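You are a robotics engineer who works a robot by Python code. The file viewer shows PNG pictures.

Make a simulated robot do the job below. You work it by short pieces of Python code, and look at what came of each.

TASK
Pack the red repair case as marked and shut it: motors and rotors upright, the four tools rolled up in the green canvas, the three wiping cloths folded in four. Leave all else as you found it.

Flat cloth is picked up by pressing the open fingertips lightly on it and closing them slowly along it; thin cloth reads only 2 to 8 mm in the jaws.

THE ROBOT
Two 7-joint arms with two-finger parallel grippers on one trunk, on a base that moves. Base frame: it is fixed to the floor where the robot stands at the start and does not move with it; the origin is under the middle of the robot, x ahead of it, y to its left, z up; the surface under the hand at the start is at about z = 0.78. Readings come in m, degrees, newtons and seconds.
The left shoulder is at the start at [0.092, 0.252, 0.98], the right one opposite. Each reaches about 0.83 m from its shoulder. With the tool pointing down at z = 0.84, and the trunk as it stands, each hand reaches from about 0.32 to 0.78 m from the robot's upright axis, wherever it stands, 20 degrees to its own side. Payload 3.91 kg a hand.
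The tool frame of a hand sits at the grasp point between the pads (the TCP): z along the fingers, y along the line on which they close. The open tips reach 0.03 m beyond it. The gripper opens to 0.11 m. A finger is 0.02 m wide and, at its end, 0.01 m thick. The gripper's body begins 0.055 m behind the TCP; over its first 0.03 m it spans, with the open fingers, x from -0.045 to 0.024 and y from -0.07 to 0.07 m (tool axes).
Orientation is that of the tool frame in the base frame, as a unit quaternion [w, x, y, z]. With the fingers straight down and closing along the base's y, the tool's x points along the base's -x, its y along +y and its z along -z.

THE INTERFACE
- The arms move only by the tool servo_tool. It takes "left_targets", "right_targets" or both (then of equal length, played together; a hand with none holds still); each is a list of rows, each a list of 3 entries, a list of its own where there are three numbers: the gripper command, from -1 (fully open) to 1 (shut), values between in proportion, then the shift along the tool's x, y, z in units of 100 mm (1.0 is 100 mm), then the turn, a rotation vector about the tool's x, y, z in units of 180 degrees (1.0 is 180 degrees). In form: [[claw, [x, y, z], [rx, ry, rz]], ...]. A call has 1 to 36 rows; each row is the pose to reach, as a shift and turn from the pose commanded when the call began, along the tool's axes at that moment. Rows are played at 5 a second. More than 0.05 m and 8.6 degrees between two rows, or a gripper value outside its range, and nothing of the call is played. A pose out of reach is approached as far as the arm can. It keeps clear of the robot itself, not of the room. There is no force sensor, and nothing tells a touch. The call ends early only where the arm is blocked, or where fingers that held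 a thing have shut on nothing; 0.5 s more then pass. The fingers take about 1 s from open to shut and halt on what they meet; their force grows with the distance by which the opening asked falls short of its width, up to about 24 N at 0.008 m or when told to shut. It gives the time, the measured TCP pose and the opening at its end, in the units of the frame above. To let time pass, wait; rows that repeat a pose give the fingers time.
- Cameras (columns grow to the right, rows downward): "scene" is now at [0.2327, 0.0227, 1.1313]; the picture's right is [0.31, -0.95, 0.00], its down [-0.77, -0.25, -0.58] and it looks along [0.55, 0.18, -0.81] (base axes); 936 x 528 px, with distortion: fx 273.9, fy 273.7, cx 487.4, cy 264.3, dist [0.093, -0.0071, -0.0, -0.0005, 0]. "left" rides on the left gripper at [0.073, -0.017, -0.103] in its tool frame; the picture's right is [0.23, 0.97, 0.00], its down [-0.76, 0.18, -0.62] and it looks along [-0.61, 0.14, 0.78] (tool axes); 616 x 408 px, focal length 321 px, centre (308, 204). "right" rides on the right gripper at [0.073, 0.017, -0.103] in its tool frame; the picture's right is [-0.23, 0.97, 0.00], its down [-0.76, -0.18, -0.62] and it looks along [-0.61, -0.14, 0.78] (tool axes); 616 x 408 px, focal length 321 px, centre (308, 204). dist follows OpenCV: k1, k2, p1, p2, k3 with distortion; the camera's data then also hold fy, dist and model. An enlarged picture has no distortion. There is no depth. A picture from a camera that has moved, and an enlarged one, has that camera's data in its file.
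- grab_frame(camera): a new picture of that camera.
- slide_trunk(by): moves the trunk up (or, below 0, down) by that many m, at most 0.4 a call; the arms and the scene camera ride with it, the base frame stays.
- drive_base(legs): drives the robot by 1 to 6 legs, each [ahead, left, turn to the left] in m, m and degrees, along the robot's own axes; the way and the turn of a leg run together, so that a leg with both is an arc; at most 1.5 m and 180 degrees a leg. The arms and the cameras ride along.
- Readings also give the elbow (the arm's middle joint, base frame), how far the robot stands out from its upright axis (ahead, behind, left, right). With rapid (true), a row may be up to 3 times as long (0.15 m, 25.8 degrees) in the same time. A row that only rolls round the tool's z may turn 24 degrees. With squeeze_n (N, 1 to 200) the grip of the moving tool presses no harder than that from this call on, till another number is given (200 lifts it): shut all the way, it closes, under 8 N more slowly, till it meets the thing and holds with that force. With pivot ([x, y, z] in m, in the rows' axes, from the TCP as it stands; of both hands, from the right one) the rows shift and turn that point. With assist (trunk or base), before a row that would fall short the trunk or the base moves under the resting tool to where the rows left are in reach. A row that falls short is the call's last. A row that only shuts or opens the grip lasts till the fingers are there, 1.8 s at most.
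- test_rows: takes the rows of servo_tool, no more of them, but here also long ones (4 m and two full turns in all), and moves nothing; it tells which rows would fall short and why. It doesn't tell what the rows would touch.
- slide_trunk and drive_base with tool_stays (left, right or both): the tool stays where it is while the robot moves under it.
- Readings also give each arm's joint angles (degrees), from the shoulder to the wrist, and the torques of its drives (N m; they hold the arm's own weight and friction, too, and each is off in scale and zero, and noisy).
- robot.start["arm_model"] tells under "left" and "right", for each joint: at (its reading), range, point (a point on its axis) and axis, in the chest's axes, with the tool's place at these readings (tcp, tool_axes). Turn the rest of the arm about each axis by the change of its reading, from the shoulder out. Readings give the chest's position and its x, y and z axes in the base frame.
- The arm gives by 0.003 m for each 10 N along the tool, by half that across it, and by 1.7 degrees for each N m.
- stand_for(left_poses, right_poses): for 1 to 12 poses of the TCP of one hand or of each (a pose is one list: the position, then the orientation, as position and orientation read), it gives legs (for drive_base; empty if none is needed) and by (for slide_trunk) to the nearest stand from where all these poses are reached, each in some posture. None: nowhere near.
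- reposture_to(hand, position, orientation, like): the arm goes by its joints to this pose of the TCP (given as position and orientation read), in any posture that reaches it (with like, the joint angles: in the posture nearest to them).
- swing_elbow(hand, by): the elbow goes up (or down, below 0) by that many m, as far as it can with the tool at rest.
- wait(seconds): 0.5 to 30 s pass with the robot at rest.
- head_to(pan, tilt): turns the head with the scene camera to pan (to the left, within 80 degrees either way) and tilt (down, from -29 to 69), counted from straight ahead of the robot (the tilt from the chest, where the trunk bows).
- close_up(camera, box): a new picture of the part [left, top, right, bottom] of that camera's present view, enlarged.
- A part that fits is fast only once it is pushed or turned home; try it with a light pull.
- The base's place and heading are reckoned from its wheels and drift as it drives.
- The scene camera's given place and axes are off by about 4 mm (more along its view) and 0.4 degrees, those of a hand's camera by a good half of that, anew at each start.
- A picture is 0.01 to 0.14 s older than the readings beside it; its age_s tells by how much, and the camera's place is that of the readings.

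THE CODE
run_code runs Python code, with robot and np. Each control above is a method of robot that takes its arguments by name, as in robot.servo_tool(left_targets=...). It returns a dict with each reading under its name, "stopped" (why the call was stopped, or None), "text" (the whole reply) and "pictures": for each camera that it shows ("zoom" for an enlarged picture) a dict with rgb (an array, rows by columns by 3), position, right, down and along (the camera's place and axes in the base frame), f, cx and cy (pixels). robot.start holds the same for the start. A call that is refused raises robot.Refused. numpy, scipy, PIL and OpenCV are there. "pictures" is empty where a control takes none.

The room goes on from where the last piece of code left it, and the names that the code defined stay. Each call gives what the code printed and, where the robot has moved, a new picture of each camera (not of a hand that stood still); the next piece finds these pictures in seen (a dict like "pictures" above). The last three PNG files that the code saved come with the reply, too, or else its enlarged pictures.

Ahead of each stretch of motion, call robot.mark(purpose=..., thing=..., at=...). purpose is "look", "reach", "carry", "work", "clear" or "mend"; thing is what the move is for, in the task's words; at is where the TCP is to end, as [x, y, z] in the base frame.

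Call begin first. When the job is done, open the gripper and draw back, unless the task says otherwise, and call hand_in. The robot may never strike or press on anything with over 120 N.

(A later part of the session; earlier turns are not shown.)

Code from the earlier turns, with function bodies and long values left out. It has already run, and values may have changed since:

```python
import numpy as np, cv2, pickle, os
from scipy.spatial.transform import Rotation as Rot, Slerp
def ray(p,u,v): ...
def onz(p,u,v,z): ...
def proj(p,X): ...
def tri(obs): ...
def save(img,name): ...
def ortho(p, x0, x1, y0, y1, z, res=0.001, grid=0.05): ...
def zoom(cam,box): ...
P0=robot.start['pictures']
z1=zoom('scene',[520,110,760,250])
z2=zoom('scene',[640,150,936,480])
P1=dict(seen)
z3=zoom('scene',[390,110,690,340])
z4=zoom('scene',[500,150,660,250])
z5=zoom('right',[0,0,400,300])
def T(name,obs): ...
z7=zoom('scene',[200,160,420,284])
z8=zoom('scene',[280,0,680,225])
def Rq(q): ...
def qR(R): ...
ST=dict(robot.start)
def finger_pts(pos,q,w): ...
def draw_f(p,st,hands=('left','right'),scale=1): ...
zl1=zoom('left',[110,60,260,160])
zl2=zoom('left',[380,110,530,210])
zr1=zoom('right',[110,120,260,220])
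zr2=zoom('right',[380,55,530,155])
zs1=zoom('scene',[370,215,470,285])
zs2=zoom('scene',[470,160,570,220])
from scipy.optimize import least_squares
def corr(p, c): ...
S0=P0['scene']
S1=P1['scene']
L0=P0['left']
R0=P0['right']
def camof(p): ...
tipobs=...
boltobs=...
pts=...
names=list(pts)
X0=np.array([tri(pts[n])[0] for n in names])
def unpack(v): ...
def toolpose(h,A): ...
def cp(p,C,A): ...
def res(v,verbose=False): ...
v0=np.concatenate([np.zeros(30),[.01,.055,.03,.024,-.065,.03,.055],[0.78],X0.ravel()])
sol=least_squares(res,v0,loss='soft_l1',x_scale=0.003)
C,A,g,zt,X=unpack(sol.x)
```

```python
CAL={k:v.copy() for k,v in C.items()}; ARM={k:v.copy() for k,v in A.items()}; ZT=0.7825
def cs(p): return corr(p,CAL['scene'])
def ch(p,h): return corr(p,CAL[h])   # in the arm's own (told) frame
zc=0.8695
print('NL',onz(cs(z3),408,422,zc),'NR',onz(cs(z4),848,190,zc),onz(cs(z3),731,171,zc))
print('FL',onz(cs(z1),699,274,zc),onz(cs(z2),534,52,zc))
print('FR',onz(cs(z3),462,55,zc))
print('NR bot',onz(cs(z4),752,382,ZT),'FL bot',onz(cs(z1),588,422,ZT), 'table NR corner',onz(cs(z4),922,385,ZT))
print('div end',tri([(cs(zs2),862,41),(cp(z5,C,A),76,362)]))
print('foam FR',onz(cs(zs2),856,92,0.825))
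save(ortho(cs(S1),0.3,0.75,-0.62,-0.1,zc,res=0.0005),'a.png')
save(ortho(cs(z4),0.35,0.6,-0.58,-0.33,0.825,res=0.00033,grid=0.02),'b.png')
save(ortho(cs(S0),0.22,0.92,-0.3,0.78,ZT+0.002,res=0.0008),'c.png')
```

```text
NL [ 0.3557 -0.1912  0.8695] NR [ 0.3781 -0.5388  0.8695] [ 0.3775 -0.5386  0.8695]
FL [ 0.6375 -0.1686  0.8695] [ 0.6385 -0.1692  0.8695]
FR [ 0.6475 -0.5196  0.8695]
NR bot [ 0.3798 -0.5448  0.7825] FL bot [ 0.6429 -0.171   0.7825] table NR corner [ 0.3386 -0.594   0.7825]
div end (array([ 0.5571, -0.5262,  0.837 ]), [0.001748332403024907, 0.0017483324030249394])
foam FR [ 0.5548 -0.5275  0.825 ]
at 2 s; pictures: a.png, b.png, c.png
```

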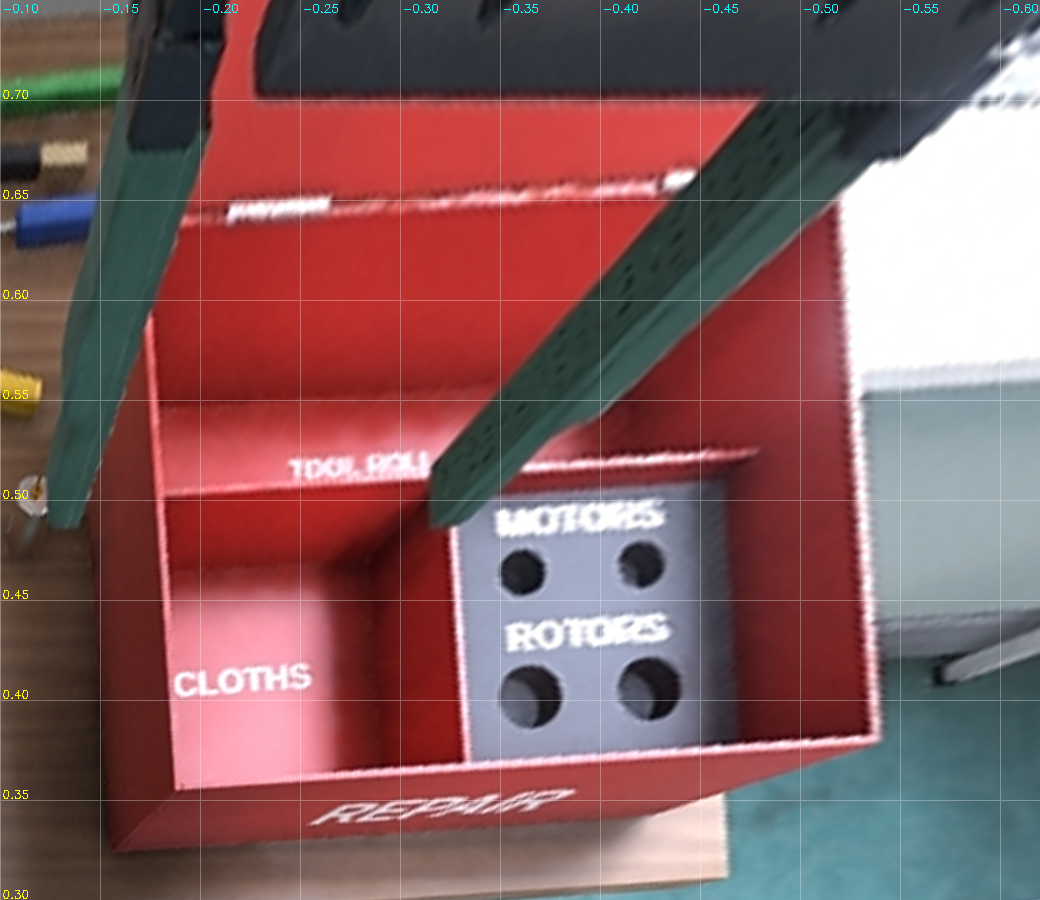

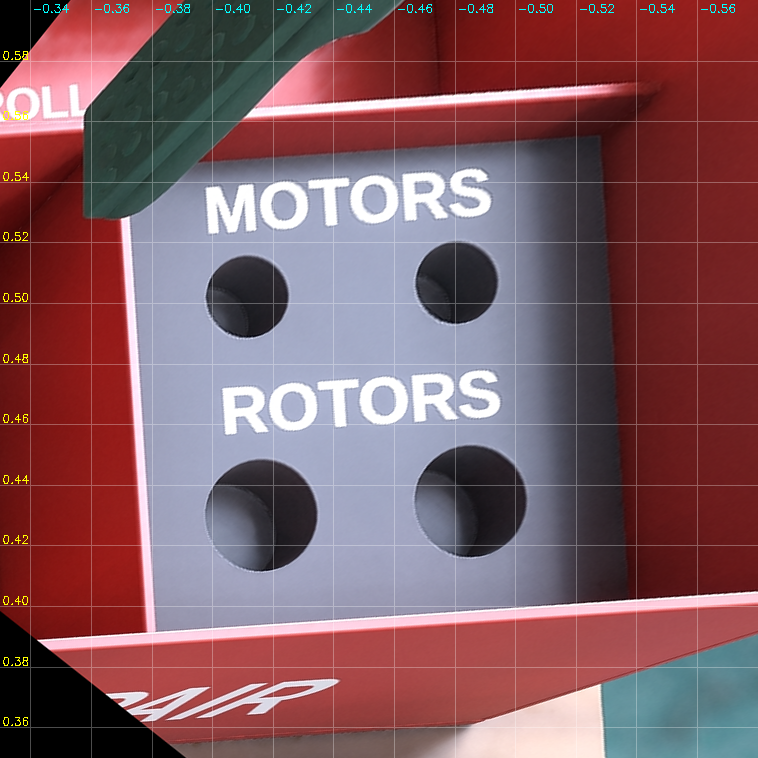

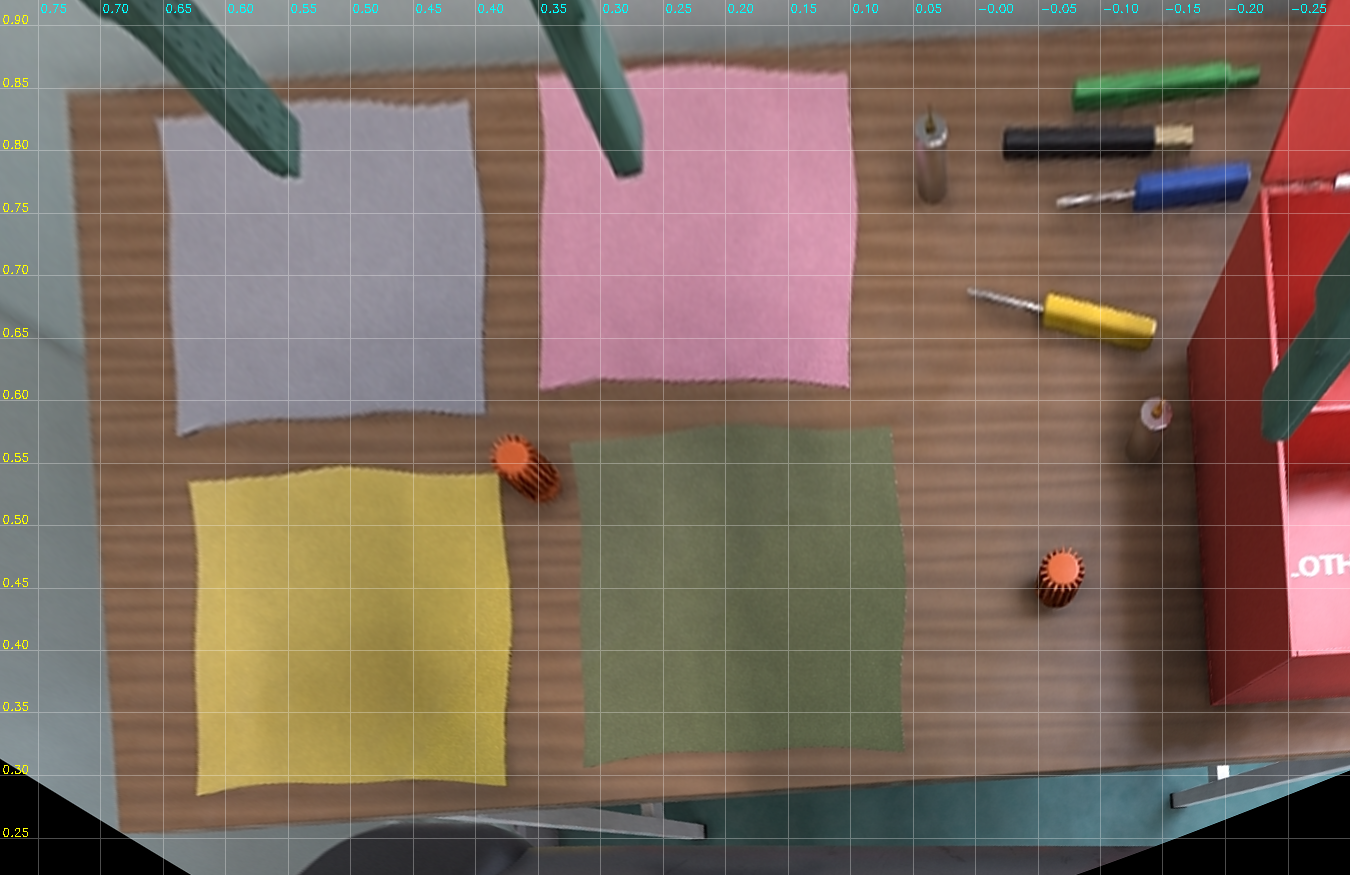

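```python
TH=np.radians(3.74)
RT=Rot.from_euler('z',TH)
def toT(P): return RT.inv().apply(P)
def frT(P): return RT.apply(P)
DOWN=Rq([0,0,1,0])
def ori(yaw=0,pitch=0,roll=0):
    # yaw about z; then lean: pitch>0 fingers point ahead (+x); roll>0 fingers point left (+y); base axes
    return Rot.from_euler('y',-pitch,degrees=True)*Rot.from_euler('x',roll,degrees=True)*Rot.from_euler('z',yaw,degrees=True)*DOWN
print(ori(0,30,0).apply([0,0,1]),ori(0,0,30).apply([0,0,1]))
zt_=ZT+0.008
tools={'yellow':[(z1,215,283),(z1,338,330),(z1,523,392)],'blue':[(z1,369,227),(z1,494,241),(z1,675,262)],'black':[(z1,299,163),(z1,523,198),(z1,583,208)],'green':[(z1,404,142),(z1,634,166),(z1,680,172)]}
for k,v in tools.items():
    ps=[onz(cs(p),u,w,zt_) for p,u,w in v]; print(k,ps,np.linalg.norm(ps[0]-ps[2]))
print('feet',onz(cs(S0),330,378,0.03),onz(cs(S0),682,484,0.03),onz(cs(S1),560,368,0.03))
def pose(p,R): return [float(x) for x in p]+qR(R)
poses=[pose([0.5325,0.3457,0.825],ori(20)),pose([0.4345,-0.485,0.86],ori(0)),pose([0.507,-0.481,0.86],ori(0)),pose([0.7625,0.034,0.83],ori(0)),pose([0.45,-0.065,0.825],ori(0))]
for extra in ([],[pose([0.83,-0.135,0.815],ori(90))]):
    try:
        r=robot.stand_for(right_poses=poses+extra); print(r['text'])
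    except Exception as e: print(e)
```

```text
[ 0.5    0.    -0.866] [ 0.     0.5   -0.866]
yellow [array([0.6776, 0.0063, 0.7905]), array([ 0.6612, -0.0551,  0.7905]), array([ 0.6444, -0.1392,  0.7905])] 0.14923567489279108
blue [array([ 0.7469, -0.0639,  0.7905]), array([ 0.7547, -0.1263,  0.7905]), array([ 0.7651, -0.214 ,  0.7905])] 0.15120136448065352
black [array([ 0.7933, -0.023 ,  0.7905]), array([ 0.7977, -0.141 ,  0.7905]), array([ 0.7982, -0.1714,  0.7905])] 0.14840457817093644
green [array([ 0.8318, -0.0775,  0.7905]), array([ 0.8469, -0.1999,  0.7905]), array([ 0.8487, -0.2237,  0.7905])] 0.14711258199903926
feet [0.3067 0.6518 0.03  ] [ 0.3828 -0.5455  0.03  ] [ 0.3798 -0.5462  0.03  ]
legs: [[0.075, 0.15, 0.0], [0.0, 0.0, 30.0]]
by: 0.2
legs: [[0.15, 0.075, 0.0], [0.0, 0.0, 15.0]]
by: 0.2
at 2 s; pictures: scene
```

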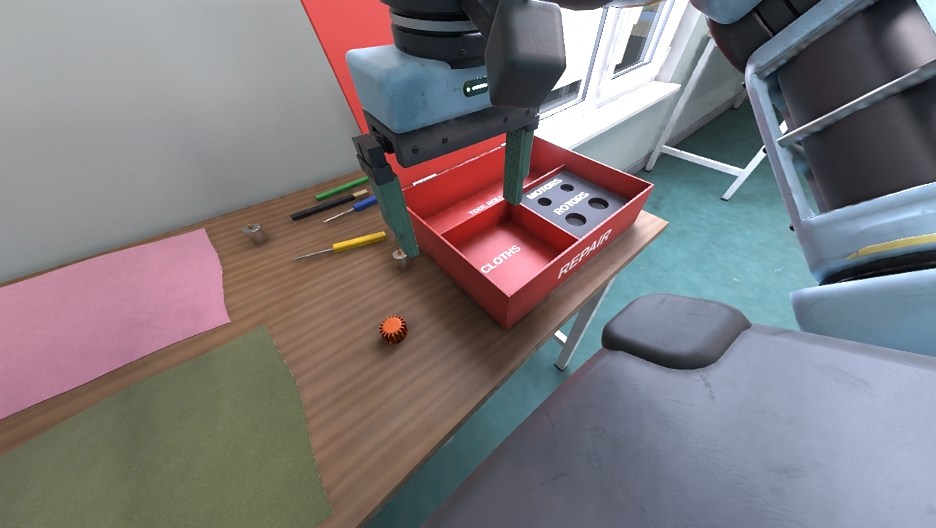

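```python
AM=robot.start['arm_model']
def rodr(a,t):
    K=np.array([[0,-a[2],a[1]],[a[2],0,-a[0]],[-a[1],a[0],0]]); return np.eye(3)+np.sin(t)*K+(1-np.cos(t))*K@K
def fk_chest(h,q):
    m=AM[h]; R=np.eye(3); t=np.zeros(3); axes=[]; pts=[]
    for i in range(7):
        a=np.array(m['axis'][i]); a=a/np.linalg.norm(a); p=np.array(m['point'][i])
        axes.append(R@a); pts.append(R@p+t)
        Ri=rodr(a,np.radians(q[i]-m['at'][i])); t=R@(p-Ri@p)+t; R=R@Ri
    return R@np.array(m['tcp'])+t, R@np.array(m['tool_axes']).T, np.array(axes), np.array(pts)
def chest_of(st): return np.array(st['chest position']),np.array(st['chest axes']).T
def fk(h,q,chest):
    p,R,ax,pts=fk_chest(h,q); c,M=chest
    return M@p+c, M@R, ax@M.T, pts@M.T+c
p,R,ax,pts_=fk('right',ST['right_joint angles'],chest_of(ST)); print(p,R,pts_)
def ik(h,p,R,chest,q0,margin=4,iters=80):
    rg=np.array(AM[h]['range']); lo=rg[:,0]+margin; hi=rg[:,1]-margin; q=np.clip(np.array(q0,float),lo,hi); Rm=R.as_matrix()
    for it in range(iters):
        pp,RR,ax,pts=fk(h,q,chest)
        e=np.concatenate([p-pp,0.2*Rot.from_matrix(Rm@RR.T).as_rotvec()])
        if np.linalg.norm(e)<3e-4: break
        J=np.vstack([np.cross(ax,pp-pts).T,0.2*ax.T]); free=np.ones(7,bool)
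        for _ in range(3):
            Jf=J*free; dq=np.degrees(Jf.T@np.linalg.solve(Jf@Jf.T+1e-4*np.eye(6),e))
            hit=((q<=lo+1e-6)&(dq<0))|((q>=hi-1e-6)&(dq>0))
            if not hit.any(): break
            free&=~hit
        dq*=min(1,15/max(1e-9,np.abs(dq).max())); q=np.clip(q+dq,lo,hi)
    return q,float(np.linalg.norm(e)),pts
CMD={h:[np.array(ST[h+'_position']),Rq(ST[h+'_orientation']),-1.0] for h in('left','right')}
def rows_from(h,seq):
    p0,R0_,_=CMD[h]; out=[]
    for p,R,g in seq:
        out.append([float(np.clip(g,-1,1)),[float(x) for x in R0_.inv().apply(np.array(p)-p0)*10],[float(x) for x in (R0_.inv()*R).as_rotvec()/np.pi]])
    return out
def test(h,seq):
    r=robot.test_rows(**{h+'_targets':rows_from(h,seq)}); return r['text']
for p,R in [([0.45,-0.065,0.83],ori(0)),([0.4345,-0.485,0.86],ori(0)),([0.7625,0.034,0.83],ori(0)),([0.7625,0.034,0.83],ori(0,15,10)),([0.66,-0.09,0.815],ori(90)),([0.66,-0.09,0.815],ori(-90)),([0.76,-0.16,0.815],ori(90)),([0.30,0.0,0.815],ori(0)),([0.33,0.08,0.815],ori(0))]:
    q,e,pts_=ik('right',np.array(p),R,chest_of(ST),ST['right_joint angles'])
    print(p,np.round(q),round(e,4),pts_[3]); print('   ',test('right',[(p,R,-1)]))
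```

```text
[ 0.3963 -0.1617  1.0016] [[-1.     -0.003   0.002 ]
 [-0.0029  1.     -0.0037]
 [-0.002  -0.0036 -1.    ]] [[ 0.0919 -0.1819  0.9795]
 [ 0.0919 -0.2519  0.9795]
 [ 0.1576 -0.3181  1.015 ]
 [ 0.3264 -0.4506  1.1106]
 [ 0.3655 -0.3628  1.147 ]
 [ 0.396  -0.161   1.1916]
 [ 0.396  -0.1612  1.1366]]
[0.45, -0.065, 0.83] [139.  26. -96. 113. -81.  85. -94.] 0.0001 [ 0.399  -0.3689  1.0399]
    every row is in reach
[0.4345, -0.485, 0.86] [ 139.   85.  -91.  109.  -85.  101. -156.] 0.0 [ 0.1472 -0.5812  0.9912]
    every row is in reach
[0.7625, 0.034, 0.83] [ 131.  -19.  -95.    6.  -82.   88. -154.] 0.0752 [ 0.4106 -0.1537  1.0014]
    right hand would fall short: row 1 (row 1: the arm would meet the robot's body; short by 0.103 m and 0.0 degrees; no clear posture reaches the last pose from here; it does with the base 0.2 m ahead and 0.0 to the left; with assist the robot looks for a place from which the rows are in reach)
[0.7625, 0.034, 0.83] [ 129.  -19.  -90.    6.  -86.   73. -156.] 0.0284 [ 0.4112 -0.1541  0.9925]
    right hand would fall short: row 1 (row 1: the arm would meet the robot's body; short by 0.041 m and 2.0 degrees; no clear posture reaches the last pose from here; it does with the base 0.1 m ahead and 0.0 to the left; it does with the tool turned by [1.0, -30.0, -5.0] degrees about the base axes; with assist the robot looks for a place from which the rows are in reach)
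[0.66, -0.09, 0.815] [ 162.    8. -143.   99.  -92.   36. -168.] 0.1215 [ 0.3769 -0.2788  1.1519]
    right hand would fall short: row 1 (row 1: joint 7 at its end (1 is at the shoulder); short by 0.124 m and 34.0 degrees; another posture of the arm reaches the last pose; with assist the robot looks for a place from which the rows are in reach)
[0.66, -0.09, 0.815] [ 136.   11. -103.   57.  -77.   85.  -45.] 0.0001 [ 0.4215 -0.2851  1.0235]
    every row is in reach
[0.76, -0.16, 0.815] [ 154.   14. -143.   87. -105.   34. -168.] 0.1591 [ 0.3928 -0.3167  1.1095]
    right hand would fall short: row 1 (row 1: joint 7 at its end (1 is at the shoulder); short by 0.192 m and 42.0 degrees; no clear posture reaches the last pose from here; it does with the base 0.1 m ahead and 0.0 to the left; it does with the tool turned by [0.0, -30.0, 0.0] degrees about the base axes; with assist the robot looks for a place from which the rows are in reach)
[0.3, 0.0, 0.815] [144.  10. -97. 130. -79.  76. -63.] 0.0001 [ 0.4112 -0.2796  1.0739]
    every row is in reach
[0.33, 0.08, 0.815] [143.  -2. -97. 112. -78.  77. -69.] 0.0 [ 0.4114 -0.2109  1.0684]
    every row is in reach
at 2 s; pictures: scene
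```

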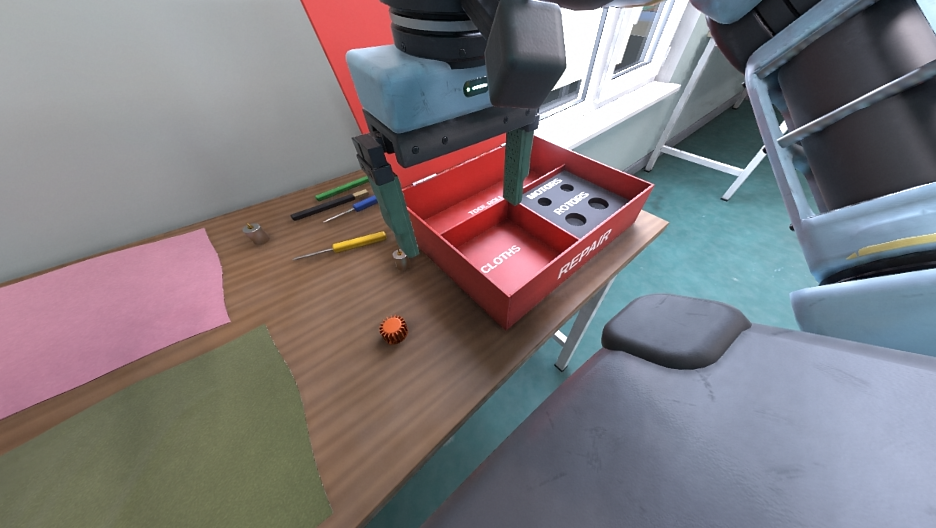

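```python
def onplane(p,u,v,P,n):
    o,d=ray(p,u,v); return o+d*((np.array(P)-o)@n)/(d@n)
EX=frT([1,0,0]); EY=frT([0,1,0]); NLc=np.array([0.3557,-0.1908,0.8695])
for p,u,v in [(z1,698,266),(z1,838,0),(S0,811,0),(S1,300,0),(z8,72,0),(z8,190,290),(z2,533,50)]:
    print(toT(onplane(cs(p),u,v,NLc,EY)))
print('case in T',toT(NLc),toT([0.378,-0.541,0.87]),toT([0.640,-0.170,0.87]))
```

```text
[ 0.6364 -0.2136  0.8654]
[ 0.6672 -0.2136  0.9536]
[ 0.6914 -0.2136  1.0323]
[ 0.7136 -0.2136  1.0849]
[ 0.6951 -0.2136  1.0934]
[ 0.6593 -0.2136  0.9606]
[ 0.6354 -0.2136  0.8651]
case in T [ 0.3425 -0.2136  0.8695] [ 0.3419 -0.5645  0.87  ] [ 0.6275 -0.2114  0.87  ]
at 2 s; pictures: none, as the robot has not moved
```

```python
def G(w): return 1-2*w/0.11
def W(p=None,R=None,g=None,r=0.03,v=0.045,a=7.8): return dict(p=p,R=R,g=g,r=r,v=v,a=a)
def dense(h,wps,start=None):
    p0,R0_,g0=start if start is not None else CMD[h]
    K=[dict(p=np.array(p0,float),R=R0_,g=g0,r=0,v=0.045,a=7.8)]
    for w in wps:
        w=dict(w)
        for k in 'pRg':
            if w[k] is None: w[k]=K[-1][k]
        w['p']=np.array(w['p'],float); K.append(w)
    def vec(k,ref):
        q=k['R'].as_quat(); q=q if q@ref>=0 else -q
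        return np.concatenate([k['p'],q,[k['g']]])
    V=[]; ref=K[0]['R'].as_quat()
    for k in K: V.append(vec(k,ref)); ref=V[-1][3:7]
    def ln(a,b): return max(np.linalg.norm(a[:3]-b[:3]),0.33*2*np.arccos(min(1,abs(a[3:7]@b[3:7]))),1e-6)
    out=[]; cur=V[0]
    for i in range(1,len(V)):
        a,b=V[i-1],V[i]; lim=[K[i]['v'],K[i]['a']]
        if i<len(V)-1 and K[i]['r']>0:
            c=V[i+1]; f1=min(0.5 if i>1 else 0.9,K[i]['r']/ln(a,b)); f2=min(0.5 if i<len(V)-2 else 0.9,K[i]['r']/ln(b,c))
            e=b+(a-b)*f1; s=b+(c-b)*f2; lim2=[K[i+1]['v'],K[i+1]['a']]
            for t in np.linspace(0,1,60,endpoint=False): out.append(np.concatenate([cur+(e-cur)*t,lim]))
            for t in np.linspace(0,1,40,endpoint=False): out.append(np.concatenate([(1-t)**2*e+2*t*(1-t)*b+t*t*s,np.array(lim)*(1-t)+np.array(lim2)*t]))
            cur=s
        else:
            for t in np.linspace(0,1,60,endpoint=False): out.append(np.concatenate([cur+(b-cur)*t,lim]))
            cur=b
    out.append(np.concatenate([V[-1],lim])); D=np.array(out); D[:,3:7]/=np.linalg.norm(D[:,3:7],axis=1)[:,None]
    return D
def timing(D,acc=0.4):
    dp=np.linalg.norm(np.diff(D[:,:3],axis=0),axis=1); da=np.degrees(2*np.arccos(np.clip(np.abs((D[1:,3:7]*D[:-1,3:7]).sum(1)),0,1))); dg=np.abs(np.diff(D[:,7]))
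    ds=np.maximum.reduce([dp/0.045,da/7.8,dg/0.45])+1e-9
    tmin=np.maximum.reduce([dp/D[1:,8],da/D[1:,9],dg/0.45])+1e-9
    vm=np.minimum(1,ds/tmin); v=np.concatenate([[0.1],np.minimum(vm[:-1],vm[1:]),[0.05]])
    for i in range(1,len(v)): v[i]=min(v[i],np.sqrt(v[i-1]**2+2*acc*ds[i-1]))
    for i in range(len(v)-2,-1,-1): v[i]=min(v[i],np.sqrt(v[i+1]**2+2*acc*ds[i]))
    return np.concatenate([[0],np.cumsum(np.maximum(2*ds/(v[1:]+v[:-1]),tmin))])
def sample(D,t,N):
    ts=np.arange(1,N+1)/N*t[-1]; M=np.stack([np.interp(ts,t,D[:,j]) for j in range(8)],1)
    return [(m[:3],Rot.from_quat(m[3:7]),m[7]) for m in M]
def plan(left=None,right=None,n=None):
    Ds={h:dense(h,w) for h,w in(('left',left),('right',right)) if w}
    ts={h:timing(D) for h,D in Ds.items()}
    N=max(int(np.ceil(max(t[-1] for t in ts.values())-1e-6)),n or 1)
    return {h:sample(Ds[h],ts[h],N) for h in Ds}
LOG=[]
def show(r,hands=('left','right')):
    print('t',r['t'],'stopped:',r['stopped'])
    for h in hands:
        p=np.array(r[h+'_position']); dR=np.degrees((Rq(r[h+'_orientation'])*CMD[h][1].inv()).as_rotvec())
        print(h,'pos',p,'T',toT(p),'err mm',np.round((p-CMD[h][0])*1000,1),'deg',np.round(dR,1),'w',r[h+'_gripper_width'],'q',r[h+'_joint angles'],'elbow',r[h+'_elbow'])
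def play(seqs,quiet=False,**kw):
    global ST
    N=len(next(iter(seqs.values()))); k=int(np.ceil(N/36)); edges=[round(i*N/k) for i in range(k+1)]
    for a,b in zip(edges[:-1],edges[1:]):
        args={h+'_targets':rows_from(h,s[a:b]) for h,s in seqs.items()}
        r=robot.servo_tool(**args,**kw); ST=r; LOG.append({k_:v for k_,v in r.items() if k_!='pictures'})
        for h,s in seqs.items(): CMD[h]=[np.array(s[b-1][0]),s[b-1][1],s[b-1][2]]
        if r['stopped']:
            print('STOPPED',r['text']); show(r,list(seqs)); raise RuntimeError('stopped: '+str(r['stopped']))
    if not quiet: show(r,list(seqs))
    return r
def check(seqs):
    N=len(next(iter(seqs.values()))); idx=np.unique(np.round(np.linspace(0,N-1,min(N,36))).astype(int))
    r=robot.test_rows(**{h+'_targets':rows_from(h,[s[i] for i in idx]) for h,s in seqs.items()})
    return r['text']
def go(left=None,right=None,n=None,quiet=False,**kw):
    s=plan(left,right,n); t=check(s)
    if 'fall short' in t: print(t); raise RuntimeError('not in reach')
    return play(s,quiet,**kw)
def grip(left=None,right=None,n=1,quiet=False,**kw):
    s={}
    for h,g in(('left',left),('right',right)):
        if g is not None: s[h]=[(CMD[h][0],CMD[h][1],CMD[h][2]+(g-CMD[h][2])*(i+1)/n) for i in range(n)]
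    return play(s,quiet,**kw)
def mark(purpose,thing,at): robot.mark(purpose=purpose,thing=thing,at=[float(x) for x in at])
rot1=np.array([0.4495,-0.0657,ZT])
mark('reach','rotor',rot1+[0,0,0.043])
r=go(right=[W(rot1+[-0.003,-0.005,0.12],ori(-35),G(0.06)),W(rot1+[0,0,0.075])])
```

```text
t 3.7 stopped: None
right pos [ 0.4492 -0.0653  0.8573] T [ 0.444  -0.0945  0.8573] err mm [-0.3  0.4 -0.2] deg [ 0.1  0.1 -0.1] w 0.0606 q [145.1, 25.4, -98.3, 111.9, -74.8, 83.6, -60.5] elbow [0.3909, -0.3681, 1.0731]
at 4 s; pictures: scene, right
```

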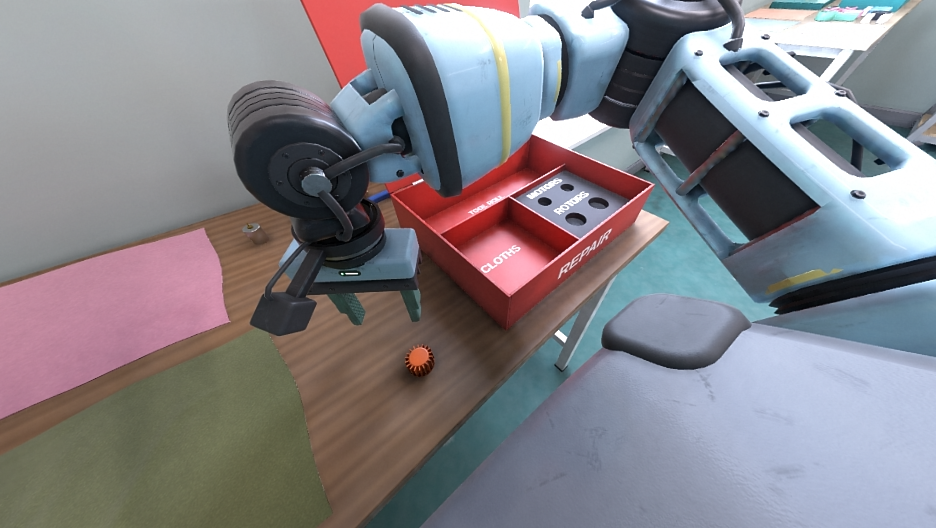

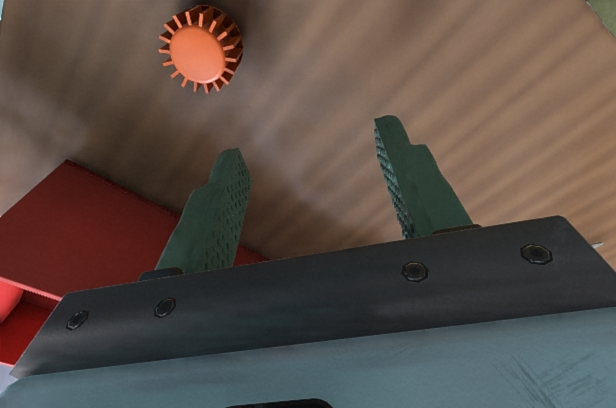

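```python
za=zoom('right',[140,0,290,100]); zb=zoom('scene',[380,330,460,385])
save(za['rgb'],'a.png'); save(zb['rgb'],'b.png')
zc_=zoom('scene',[290,220,450,340]); save(draw_f(cs(zc_),ST,['right']),'c.png')
```

```text
at 4 s; pictures: a.png, b.png, c.png
```

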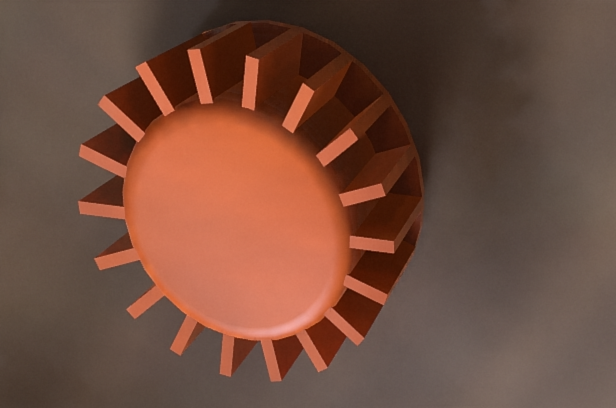

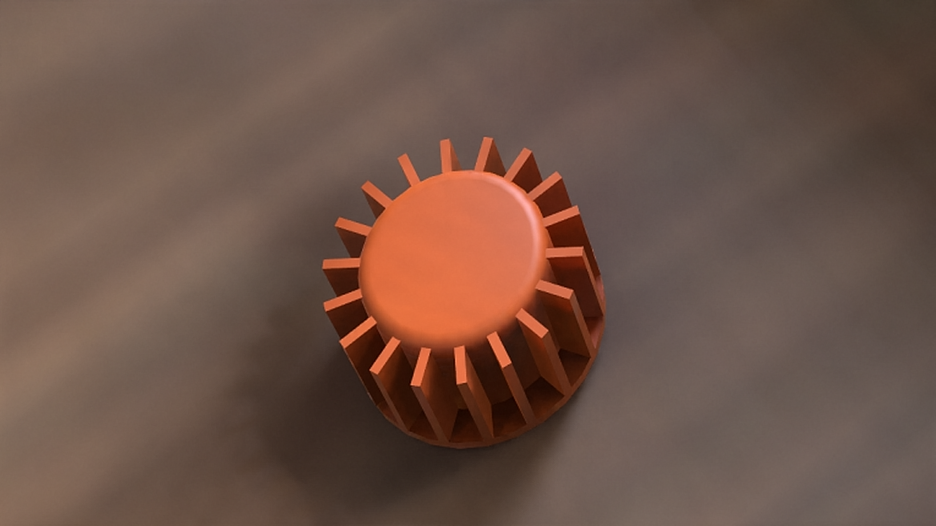

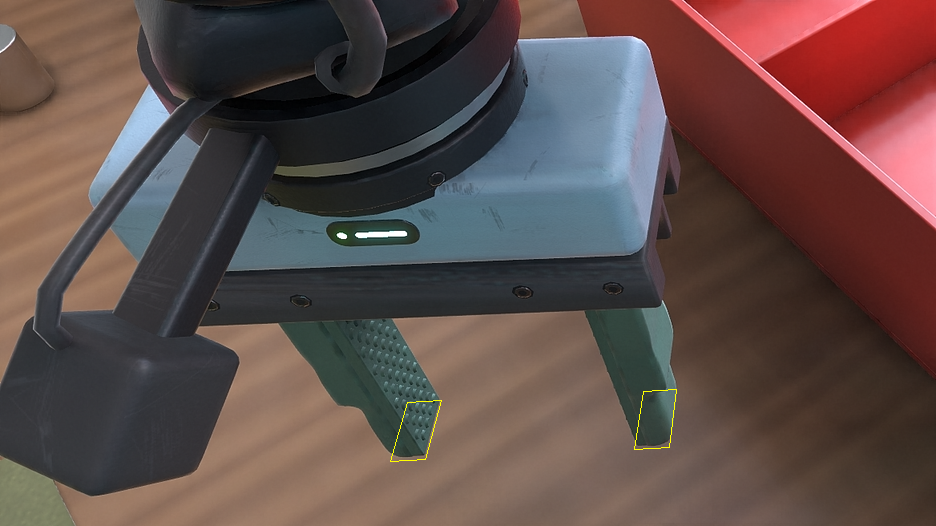

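```python
def circ(P):
    P=np.array(P)[:,:2]; A_=np.c_[2*P,np.ones(len(P))]; s=np.linalg.lstsq(A_,(P**2).sum(1),rcond=None)[0]
    rr=np.sqrt(s[2]+s[0]**2+s[1]**2); return s[:2],rr,np.std(np.linalg.norm(P-s[:2],axis=1))
fa=[(194,49),(141,64),(102,100),(81,150),(79,208),(97,264),(131,313),(176,351),(225,375),(276,380),(323,368),(361,341),(385,298),(393,246),(383,189),(353,134),(308,87),(252,57)]
fb=[(488,138),(446,140),(402,157),(364,185),(337,222),(323,265),(325,307),(343,345),(374,372),(416,385),(462,383),(509,365),(547,334),(572,295),(583,252),(577,209),(557,175),(528,150)]
for z in (0.803,0.805,0.807,0.809):
    print(z,circ([onz(ch(za,'right'),u,v,z) for u,v in fa]),circ([onz(cs(zb),u,v,z) for u,v in fb]))
ba=[(240,21),(300,30),(352,55),(392,98),(415,150),(423,200)]
bb=[(385,415),(420,439),(465,448),(520,436),(565,402),(595,360),(606,315)]
for z in (0.780,0.7825,0.785):
    print(z,circ([onz(ch(za,'right'),u,v,z) for u,v in ba]),circ([onz(cs(zb),u,v,z) for u,v in bb]))
```

```text
0.803 (array([ 0.3874, -0.0719]), np.float64(0.017175940033545525), np.float64(5.909668144132116e-05)) (array([ 0.3898, -0.0716]), np.float64(0.016937538895764766), np.float64(9.04209725285981e-05))
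0.805 (array([ 0.3875, -0.0711]), np.float64(0.016956525503049248), np.float64(5.834174921713065e-05)) (array([ 0.3888, -0.0715]), np.float64(0.016837695385864222), np.float64(8.98879584159126e-05))
0.807 (array([ 0.3877, -0.0703]), np.float64(0.01673711097256075), np.float64(5.7586816992939955e-05)) (array([ 0.3878, -0.0714]), np.float64(0.01673785187596604), np.float64(8.935494430322809e-05))
0.809 (array([ 0.3878, -0.0696]), np.float64(0.01651769644206682), np.float64(5.683188476874267e-05)) (array([ 0.3868, -0.0712]), np.float64(0.0166380083660694), np.float64(8.882193019054168e-05))
0.78 (array([ 0.3873, -0.0721]), np.float64(0.017084736144745698), np.float64(0.00012759667845410475)) (array([ 0.3902, -0.0718]), np.float64(0.016847846388249526), np.float64(7.741826251287347e-05))
0.7825 (array([ 0.3874, -0.0713]), np.float64(0.016846868743892282), np.float64(0.00012582017514713674)) (array([ 0.3891, -0.0716]), np.float64(0.016731584336879855), np.float64(7.688402176740093e-05))
0.785 (array([ 0.3876, -0.0704]), np.float64(0.016609001343046065), np.float64(0.00012404367184012518)) (array([ 0.3879, -0.0715]), np.float64(0.0166153222854924), np.float64(7.63497810219357e-05))
at 4 s; pictures: none, as the robot has not moved
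```

```python
rot1=np.array([0.3876,-0.0707,0.784])
mark('reach','rotor',rot1+[0,0,0.042])
r=go(right=[W(rot1+[0,0,0.07],None,G(0.052),r=0.015),W(rot1+[0,0,0.042],v=0.015)])
```

```text
t 5.2 stopped: None
right pos [ 0.3867 -0.0704  0.826 ] T [ 0.3813 -0.0955  0.826 ] err mm [-0.9  0.3 -0. ] deg [ 0.1 -0.  -0. ] w 0.0526 q [143.6, 26.7, -99.9, 125.3, -78.9, 79.6, -48.7] elbow [0.391, -0.375, 1.0651]
at 5 s; pictures: scene, right
```

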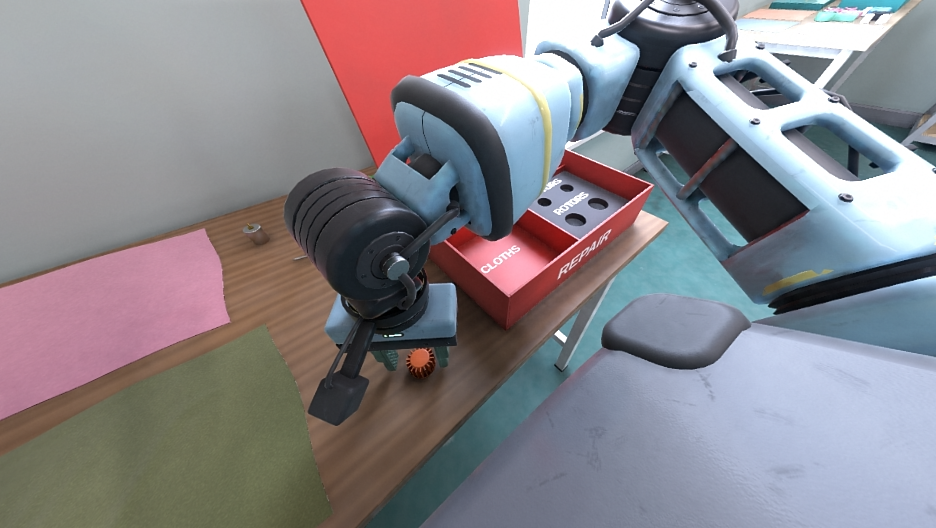

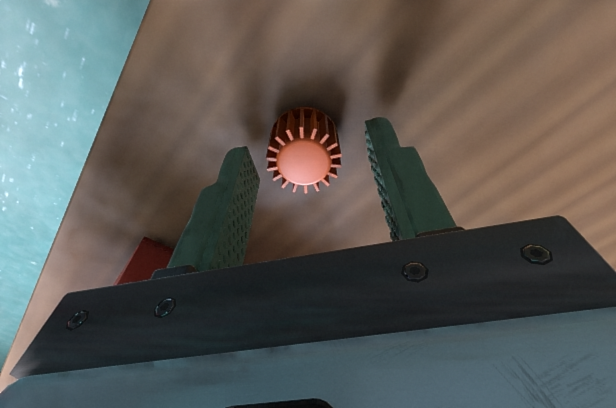

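```python
R2=np.array([0.4345,-0.4845,0.825])
r=grip(right=1,squeeze_n=12)
assert 0.028<r['right_gripper_width']<0.036
mark('carry','rotor',R2+[0,0,0.032])
r=go(right=[W(rot1+[0,0,0.16],r=0.05),W(R2+[0,0,0.118],ori(-40),r=0.035),W(R2+[0,0,0.072],v=0.03)])
za=zoom('right',[200,40,410,210]); save(za['rgb'],'a.png')
```

```text
t 6.5 stopped: None
right pos [ 0.3868 -0.0705  0.8259] T [ 0.3814 -0.0956  0.8259] err mm [-0.8  0.2 -0.1] deg [ 0.1 -0.  -0. ] w 0.0329 q [143.6, 26.7, -99.9, 125.3, -78.9, 79.6, -48.7] elbow [0.391, -0.375, 1.0651]
t 9.9 stopped: None
right pos [ 0.4346 -0.4851  0.8966] T [ 0.402  -0.5124  0.8966] err mm [ 0.1 -0.6 -0.4] deg [ 0.1  0.1 -0.1] w 0.0327 q [147.0, 83.9, -93.1, 107.2, -82.6, 105.5, -115.6] elbow [0.154, -0.58, 1.0009]
at 10 s; pictures: scene, right, a.png
```

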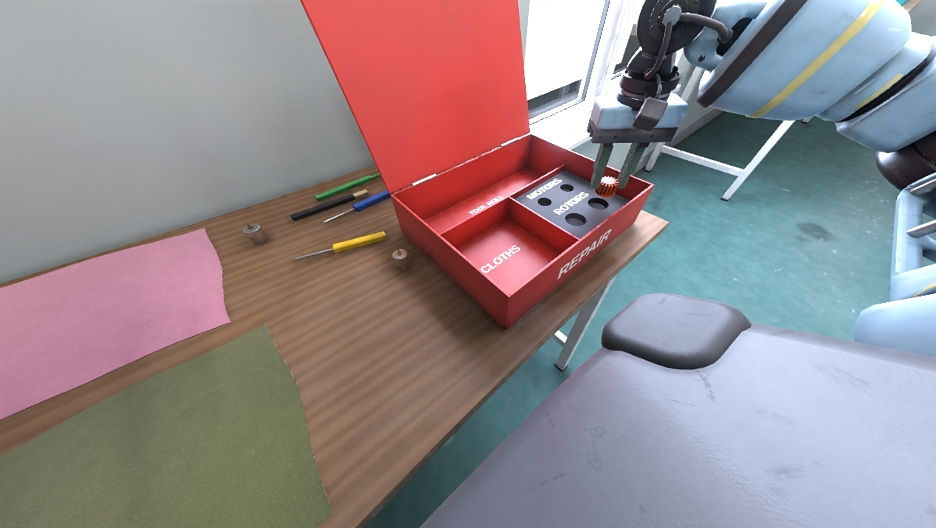

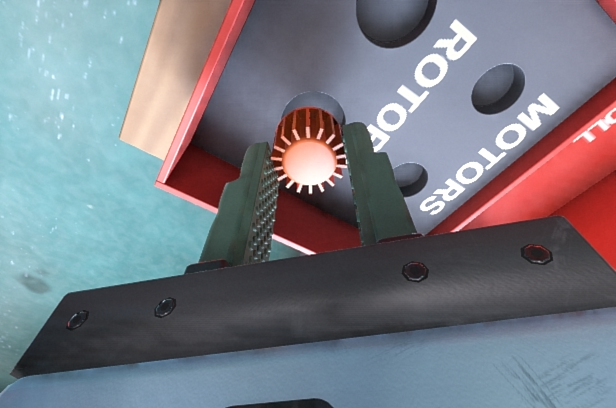

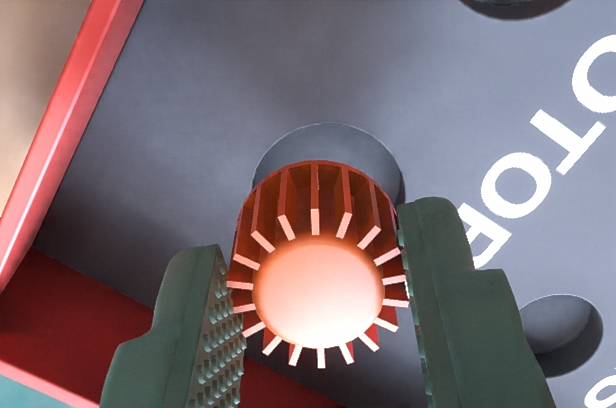

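```python
fa=[(315,209),(281,216),(253,233),(234,256),(227,284),(233,310),(243,334),(266,352),(292,364),(322,368),(352,362),(377,348),(397,328),(408,305),(406,277),(399,251),(378,229),(348,214)]
ha=[(252,180),(262,157),(280,138),(302,127),(328,123),(355,127),(378,139),(396,160),(404,184)]
pr=ch(seen['right'],'right')
zz=zoom('right',[330,0,560,152]); save(zz['rgb'],'a.png')
zs=zoom('scene',[545,160,645,230]); save(zs['rgb'],'b.png')
for z in (0.823,0.825,0.827): print('hole',z,circ([onz(ch(za,'right'),u,v,z) for u,v in ha]))
for z in (0.8755,0.8775,0.8795): print('rotor',z,circ([onz(ch(za,'right'),u,v,z) for u,v in fa]))
```

```text
hole 0.823 (array([ 0.4396, -0.4878]), np.float64(0.018771829466633486), np.float64(6.435613004528456e-05))
hole 0.825 (array([ 0.439 , -0.4871]), np.float64(0.018558343887464454), np.float64(6.362422984776047e-05))
hole 0.827 (array([ 0.4385, -0.4864]), np.float64(0.018344858308319525), np.float64(6.289232965018242e-05))
rotor 0.8755 (array([ 0.4347, -0.4851]), np.float64(0.016785559324107125), np.float64(0.00017654343224380407))
rotor 0.8775 (array([ 0.4339, -0.4842]), np.float64(0.016513420783919663), np.float64(0.00017368119387549435))
rotor 0.8795 (array([ 0.4332, -0.4832]), np.float64(0.016241282243721077), np.float64(0.00017081895550719213))
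at 10 s; pictures: a.png, b.png
```

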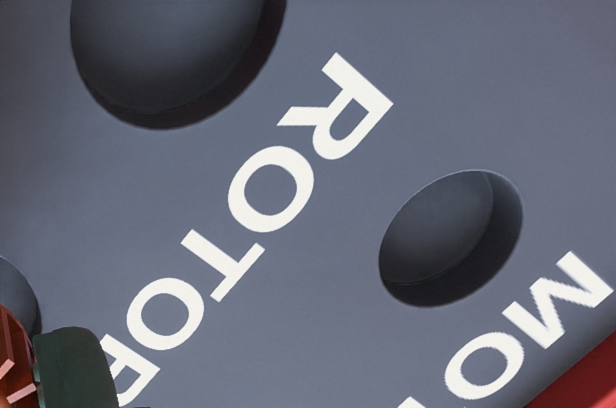

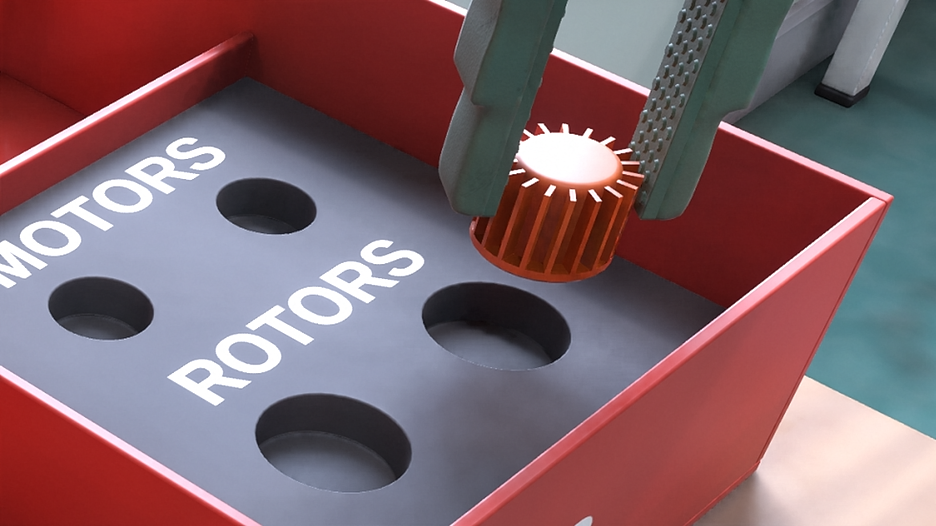

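```python
hs=[(421,313),(432,294),(455,284),(480,282),(515,287),(548,303),(568,325),(571,340),(560,359),(535,369),(505,370),(470,361),(440,344),(426,327)]
rb=[(470,232),(480,253),(505,271),(540,281),(570,281),(598,272),(611,260)]
rt_=[(540,123),(565,124),(591,129),(613,138),(630,149),(640,163),(644,176),(637,187),(622,195),(599,201),(574,201),(547,195),(524,185),(510,173)]
for dz in (-0.002,0,0.002):
    print(dz,'hole',circ([onz(cs(zs),u,v,0.825+dz) for u,v in hs]),'\n  top',circ([onz(cs(zs),u,v,0.876+dz) for u,v in rt_]),'\n  bot',circ([onz(cs(zs),u,v,0.853+dz) for u,v in rb]))
m1=[(378,262),(390,225),(415,194),(450,175),(485,169),(512,182),(523,212),(514,246),(490,279),(455,301),(420,307),(390,295)]
for z in (0.823,0.825,0.827): print('M1',z,circ([onz(ch(zz,'right'),u,v,z) for u,v in m1]))
```

```text
-0.002 hole (array([ 0.4358, -0.4878]), np.float64(0.018625262115701334), np.float64(0.00023887936524336984)) 
  top (array([ 0.4308, -0.4844]), np.float64(0.016721590879653764), np.float64(0.0002409479615646671)) 
  bot (array([ 0.4313, -0.4855]), np.float64(0.016604071239215385), np.float64(0.0002126225113072997))
0 hole (array([ 0.4344, -0.485 ]), np.float64(0.018508956473716854), np.float64(0.00023738768057551227)) 
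  top (array([ 0.4292, -0.4812]), np.float64(0.01659739666489845), np.float64(0.00023915839841235403)) 
  bot (array([ 0.4299, -0.4826]), np.float64(0.016490454184304438), np.float64(0.00021116759442639483))
0.002 hole (array([ 0.4331, -0.4823]), np.float64(0.018392650831717722), np.float64(0.00023589599590766516)) 
  top (array([ 0.4277, -0.478 ]), np.float64(0.016473202450123257), np.float64(0.0002373688352600526)) 
  bot (array([ 0.4284, -0.4796]), np.float64(0.016376837129414727), np.float64(0.00020971267754530694))
M1 0.823 (array([ 0.5084, -0.4124]), np.float64(0.013809871750851802), np.float64(0.0001824509002508024))
M1 0.825 (array([ 0.5071, -0.4126]), np.float64(0.013652816815217657), np.float64(0.00018037594872955865))
M1 0.827 (array([ 0.5058, -0.4127]), np.float64(0.013495761879559646), np.float64(0.0001783009972083406))
at 10 s; pictures: none, as the robot has not moved
```

```python
tg=np.array([0.4391,-0.4870,0.857])
mark('carry','rotor',tg)
r=go(right=[W(tg+[0,0,0.02],r=0.005,v=0.015),W(tg,v=0.007)])
zs=zoom('scene',[545,160,645,230]); save(zs['rgb'],'b.png')
```

```text
t 11.2 stopped: None
right pos [ 0.4392 -0.4866  0.8572] T [ 0.4065 -0.5142  0.8572] err mm [0.1 0.4 0.2] deg [ 0.3  0.  -0.1] w 0.0327 q [142.3, 84.9, -94.9, 108.0, -85.1, 99.6, -116.3] elbow [0.15, -0.5811, 0.993]
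at 11 s; pictures: scene, right, b.png
```

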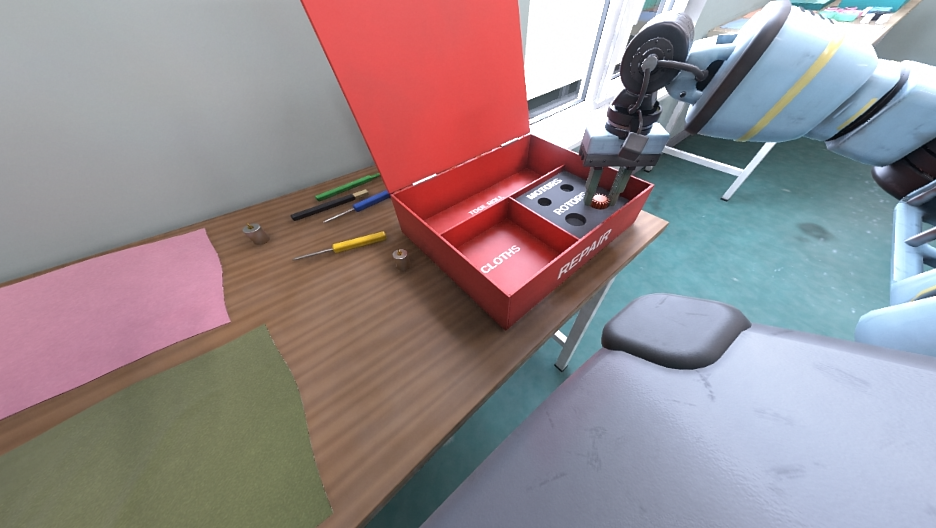

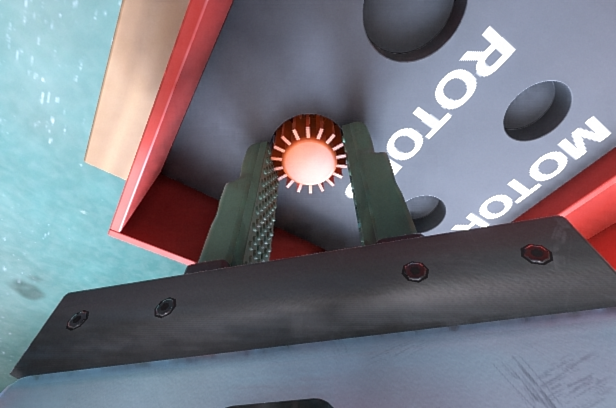

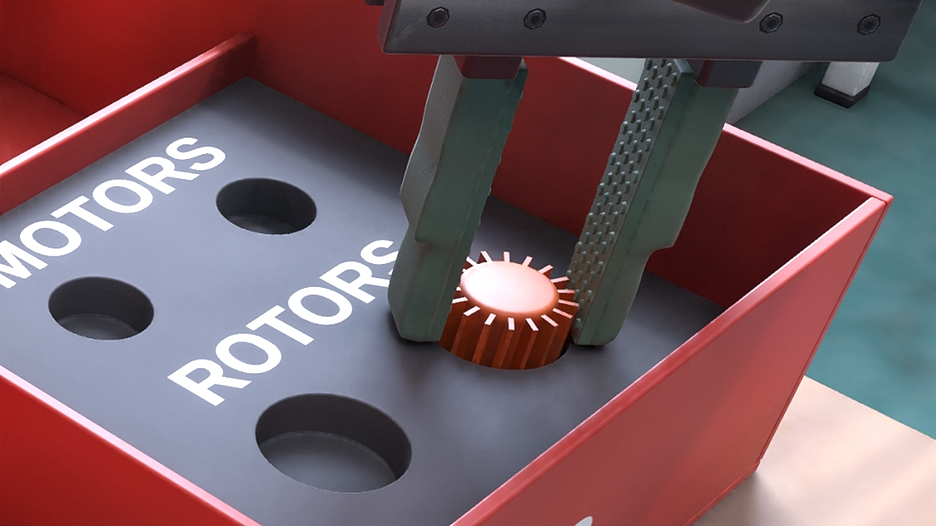

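```python
mark('clear','rotor',tg+[0,0,0.06])
r=grip(right=G(0.046),n=2,quiet=True)
mot1=np.array([0.558,-0.1313,0.784])
mark('reach','motor',mot1+[0,0,0.047])
r=go(right=[W(tg+[0,0,0.075],r=0.03),W(mot1+[0,0,0.15],ori(-50),r=0.035),W(mot1+[0,0,0.088],v=0.03)])
za=zoom('right',[220,40,400,160]); save(za['rgb'],'a.png')
zs=zoom('scene',[360,220,450,280]); save(zs['rgb'],'b.png')
```

```text
t 15.3 stopped: None
right pos [ 0.5581 -0.1311  0.8721] T [ 0.5484 -0.1672  0.8721] err mm [0.1 0.2 0.1] deg [0.1 0.3 0.1] w 0.0458 q [141.1, 29.3, -96.1, 91.7, -77.3, 90.6, -68.3] elbow [0.388, -0.389, 1.0519]
at 15 s; pictures: scene, right, a.png, b.png
```

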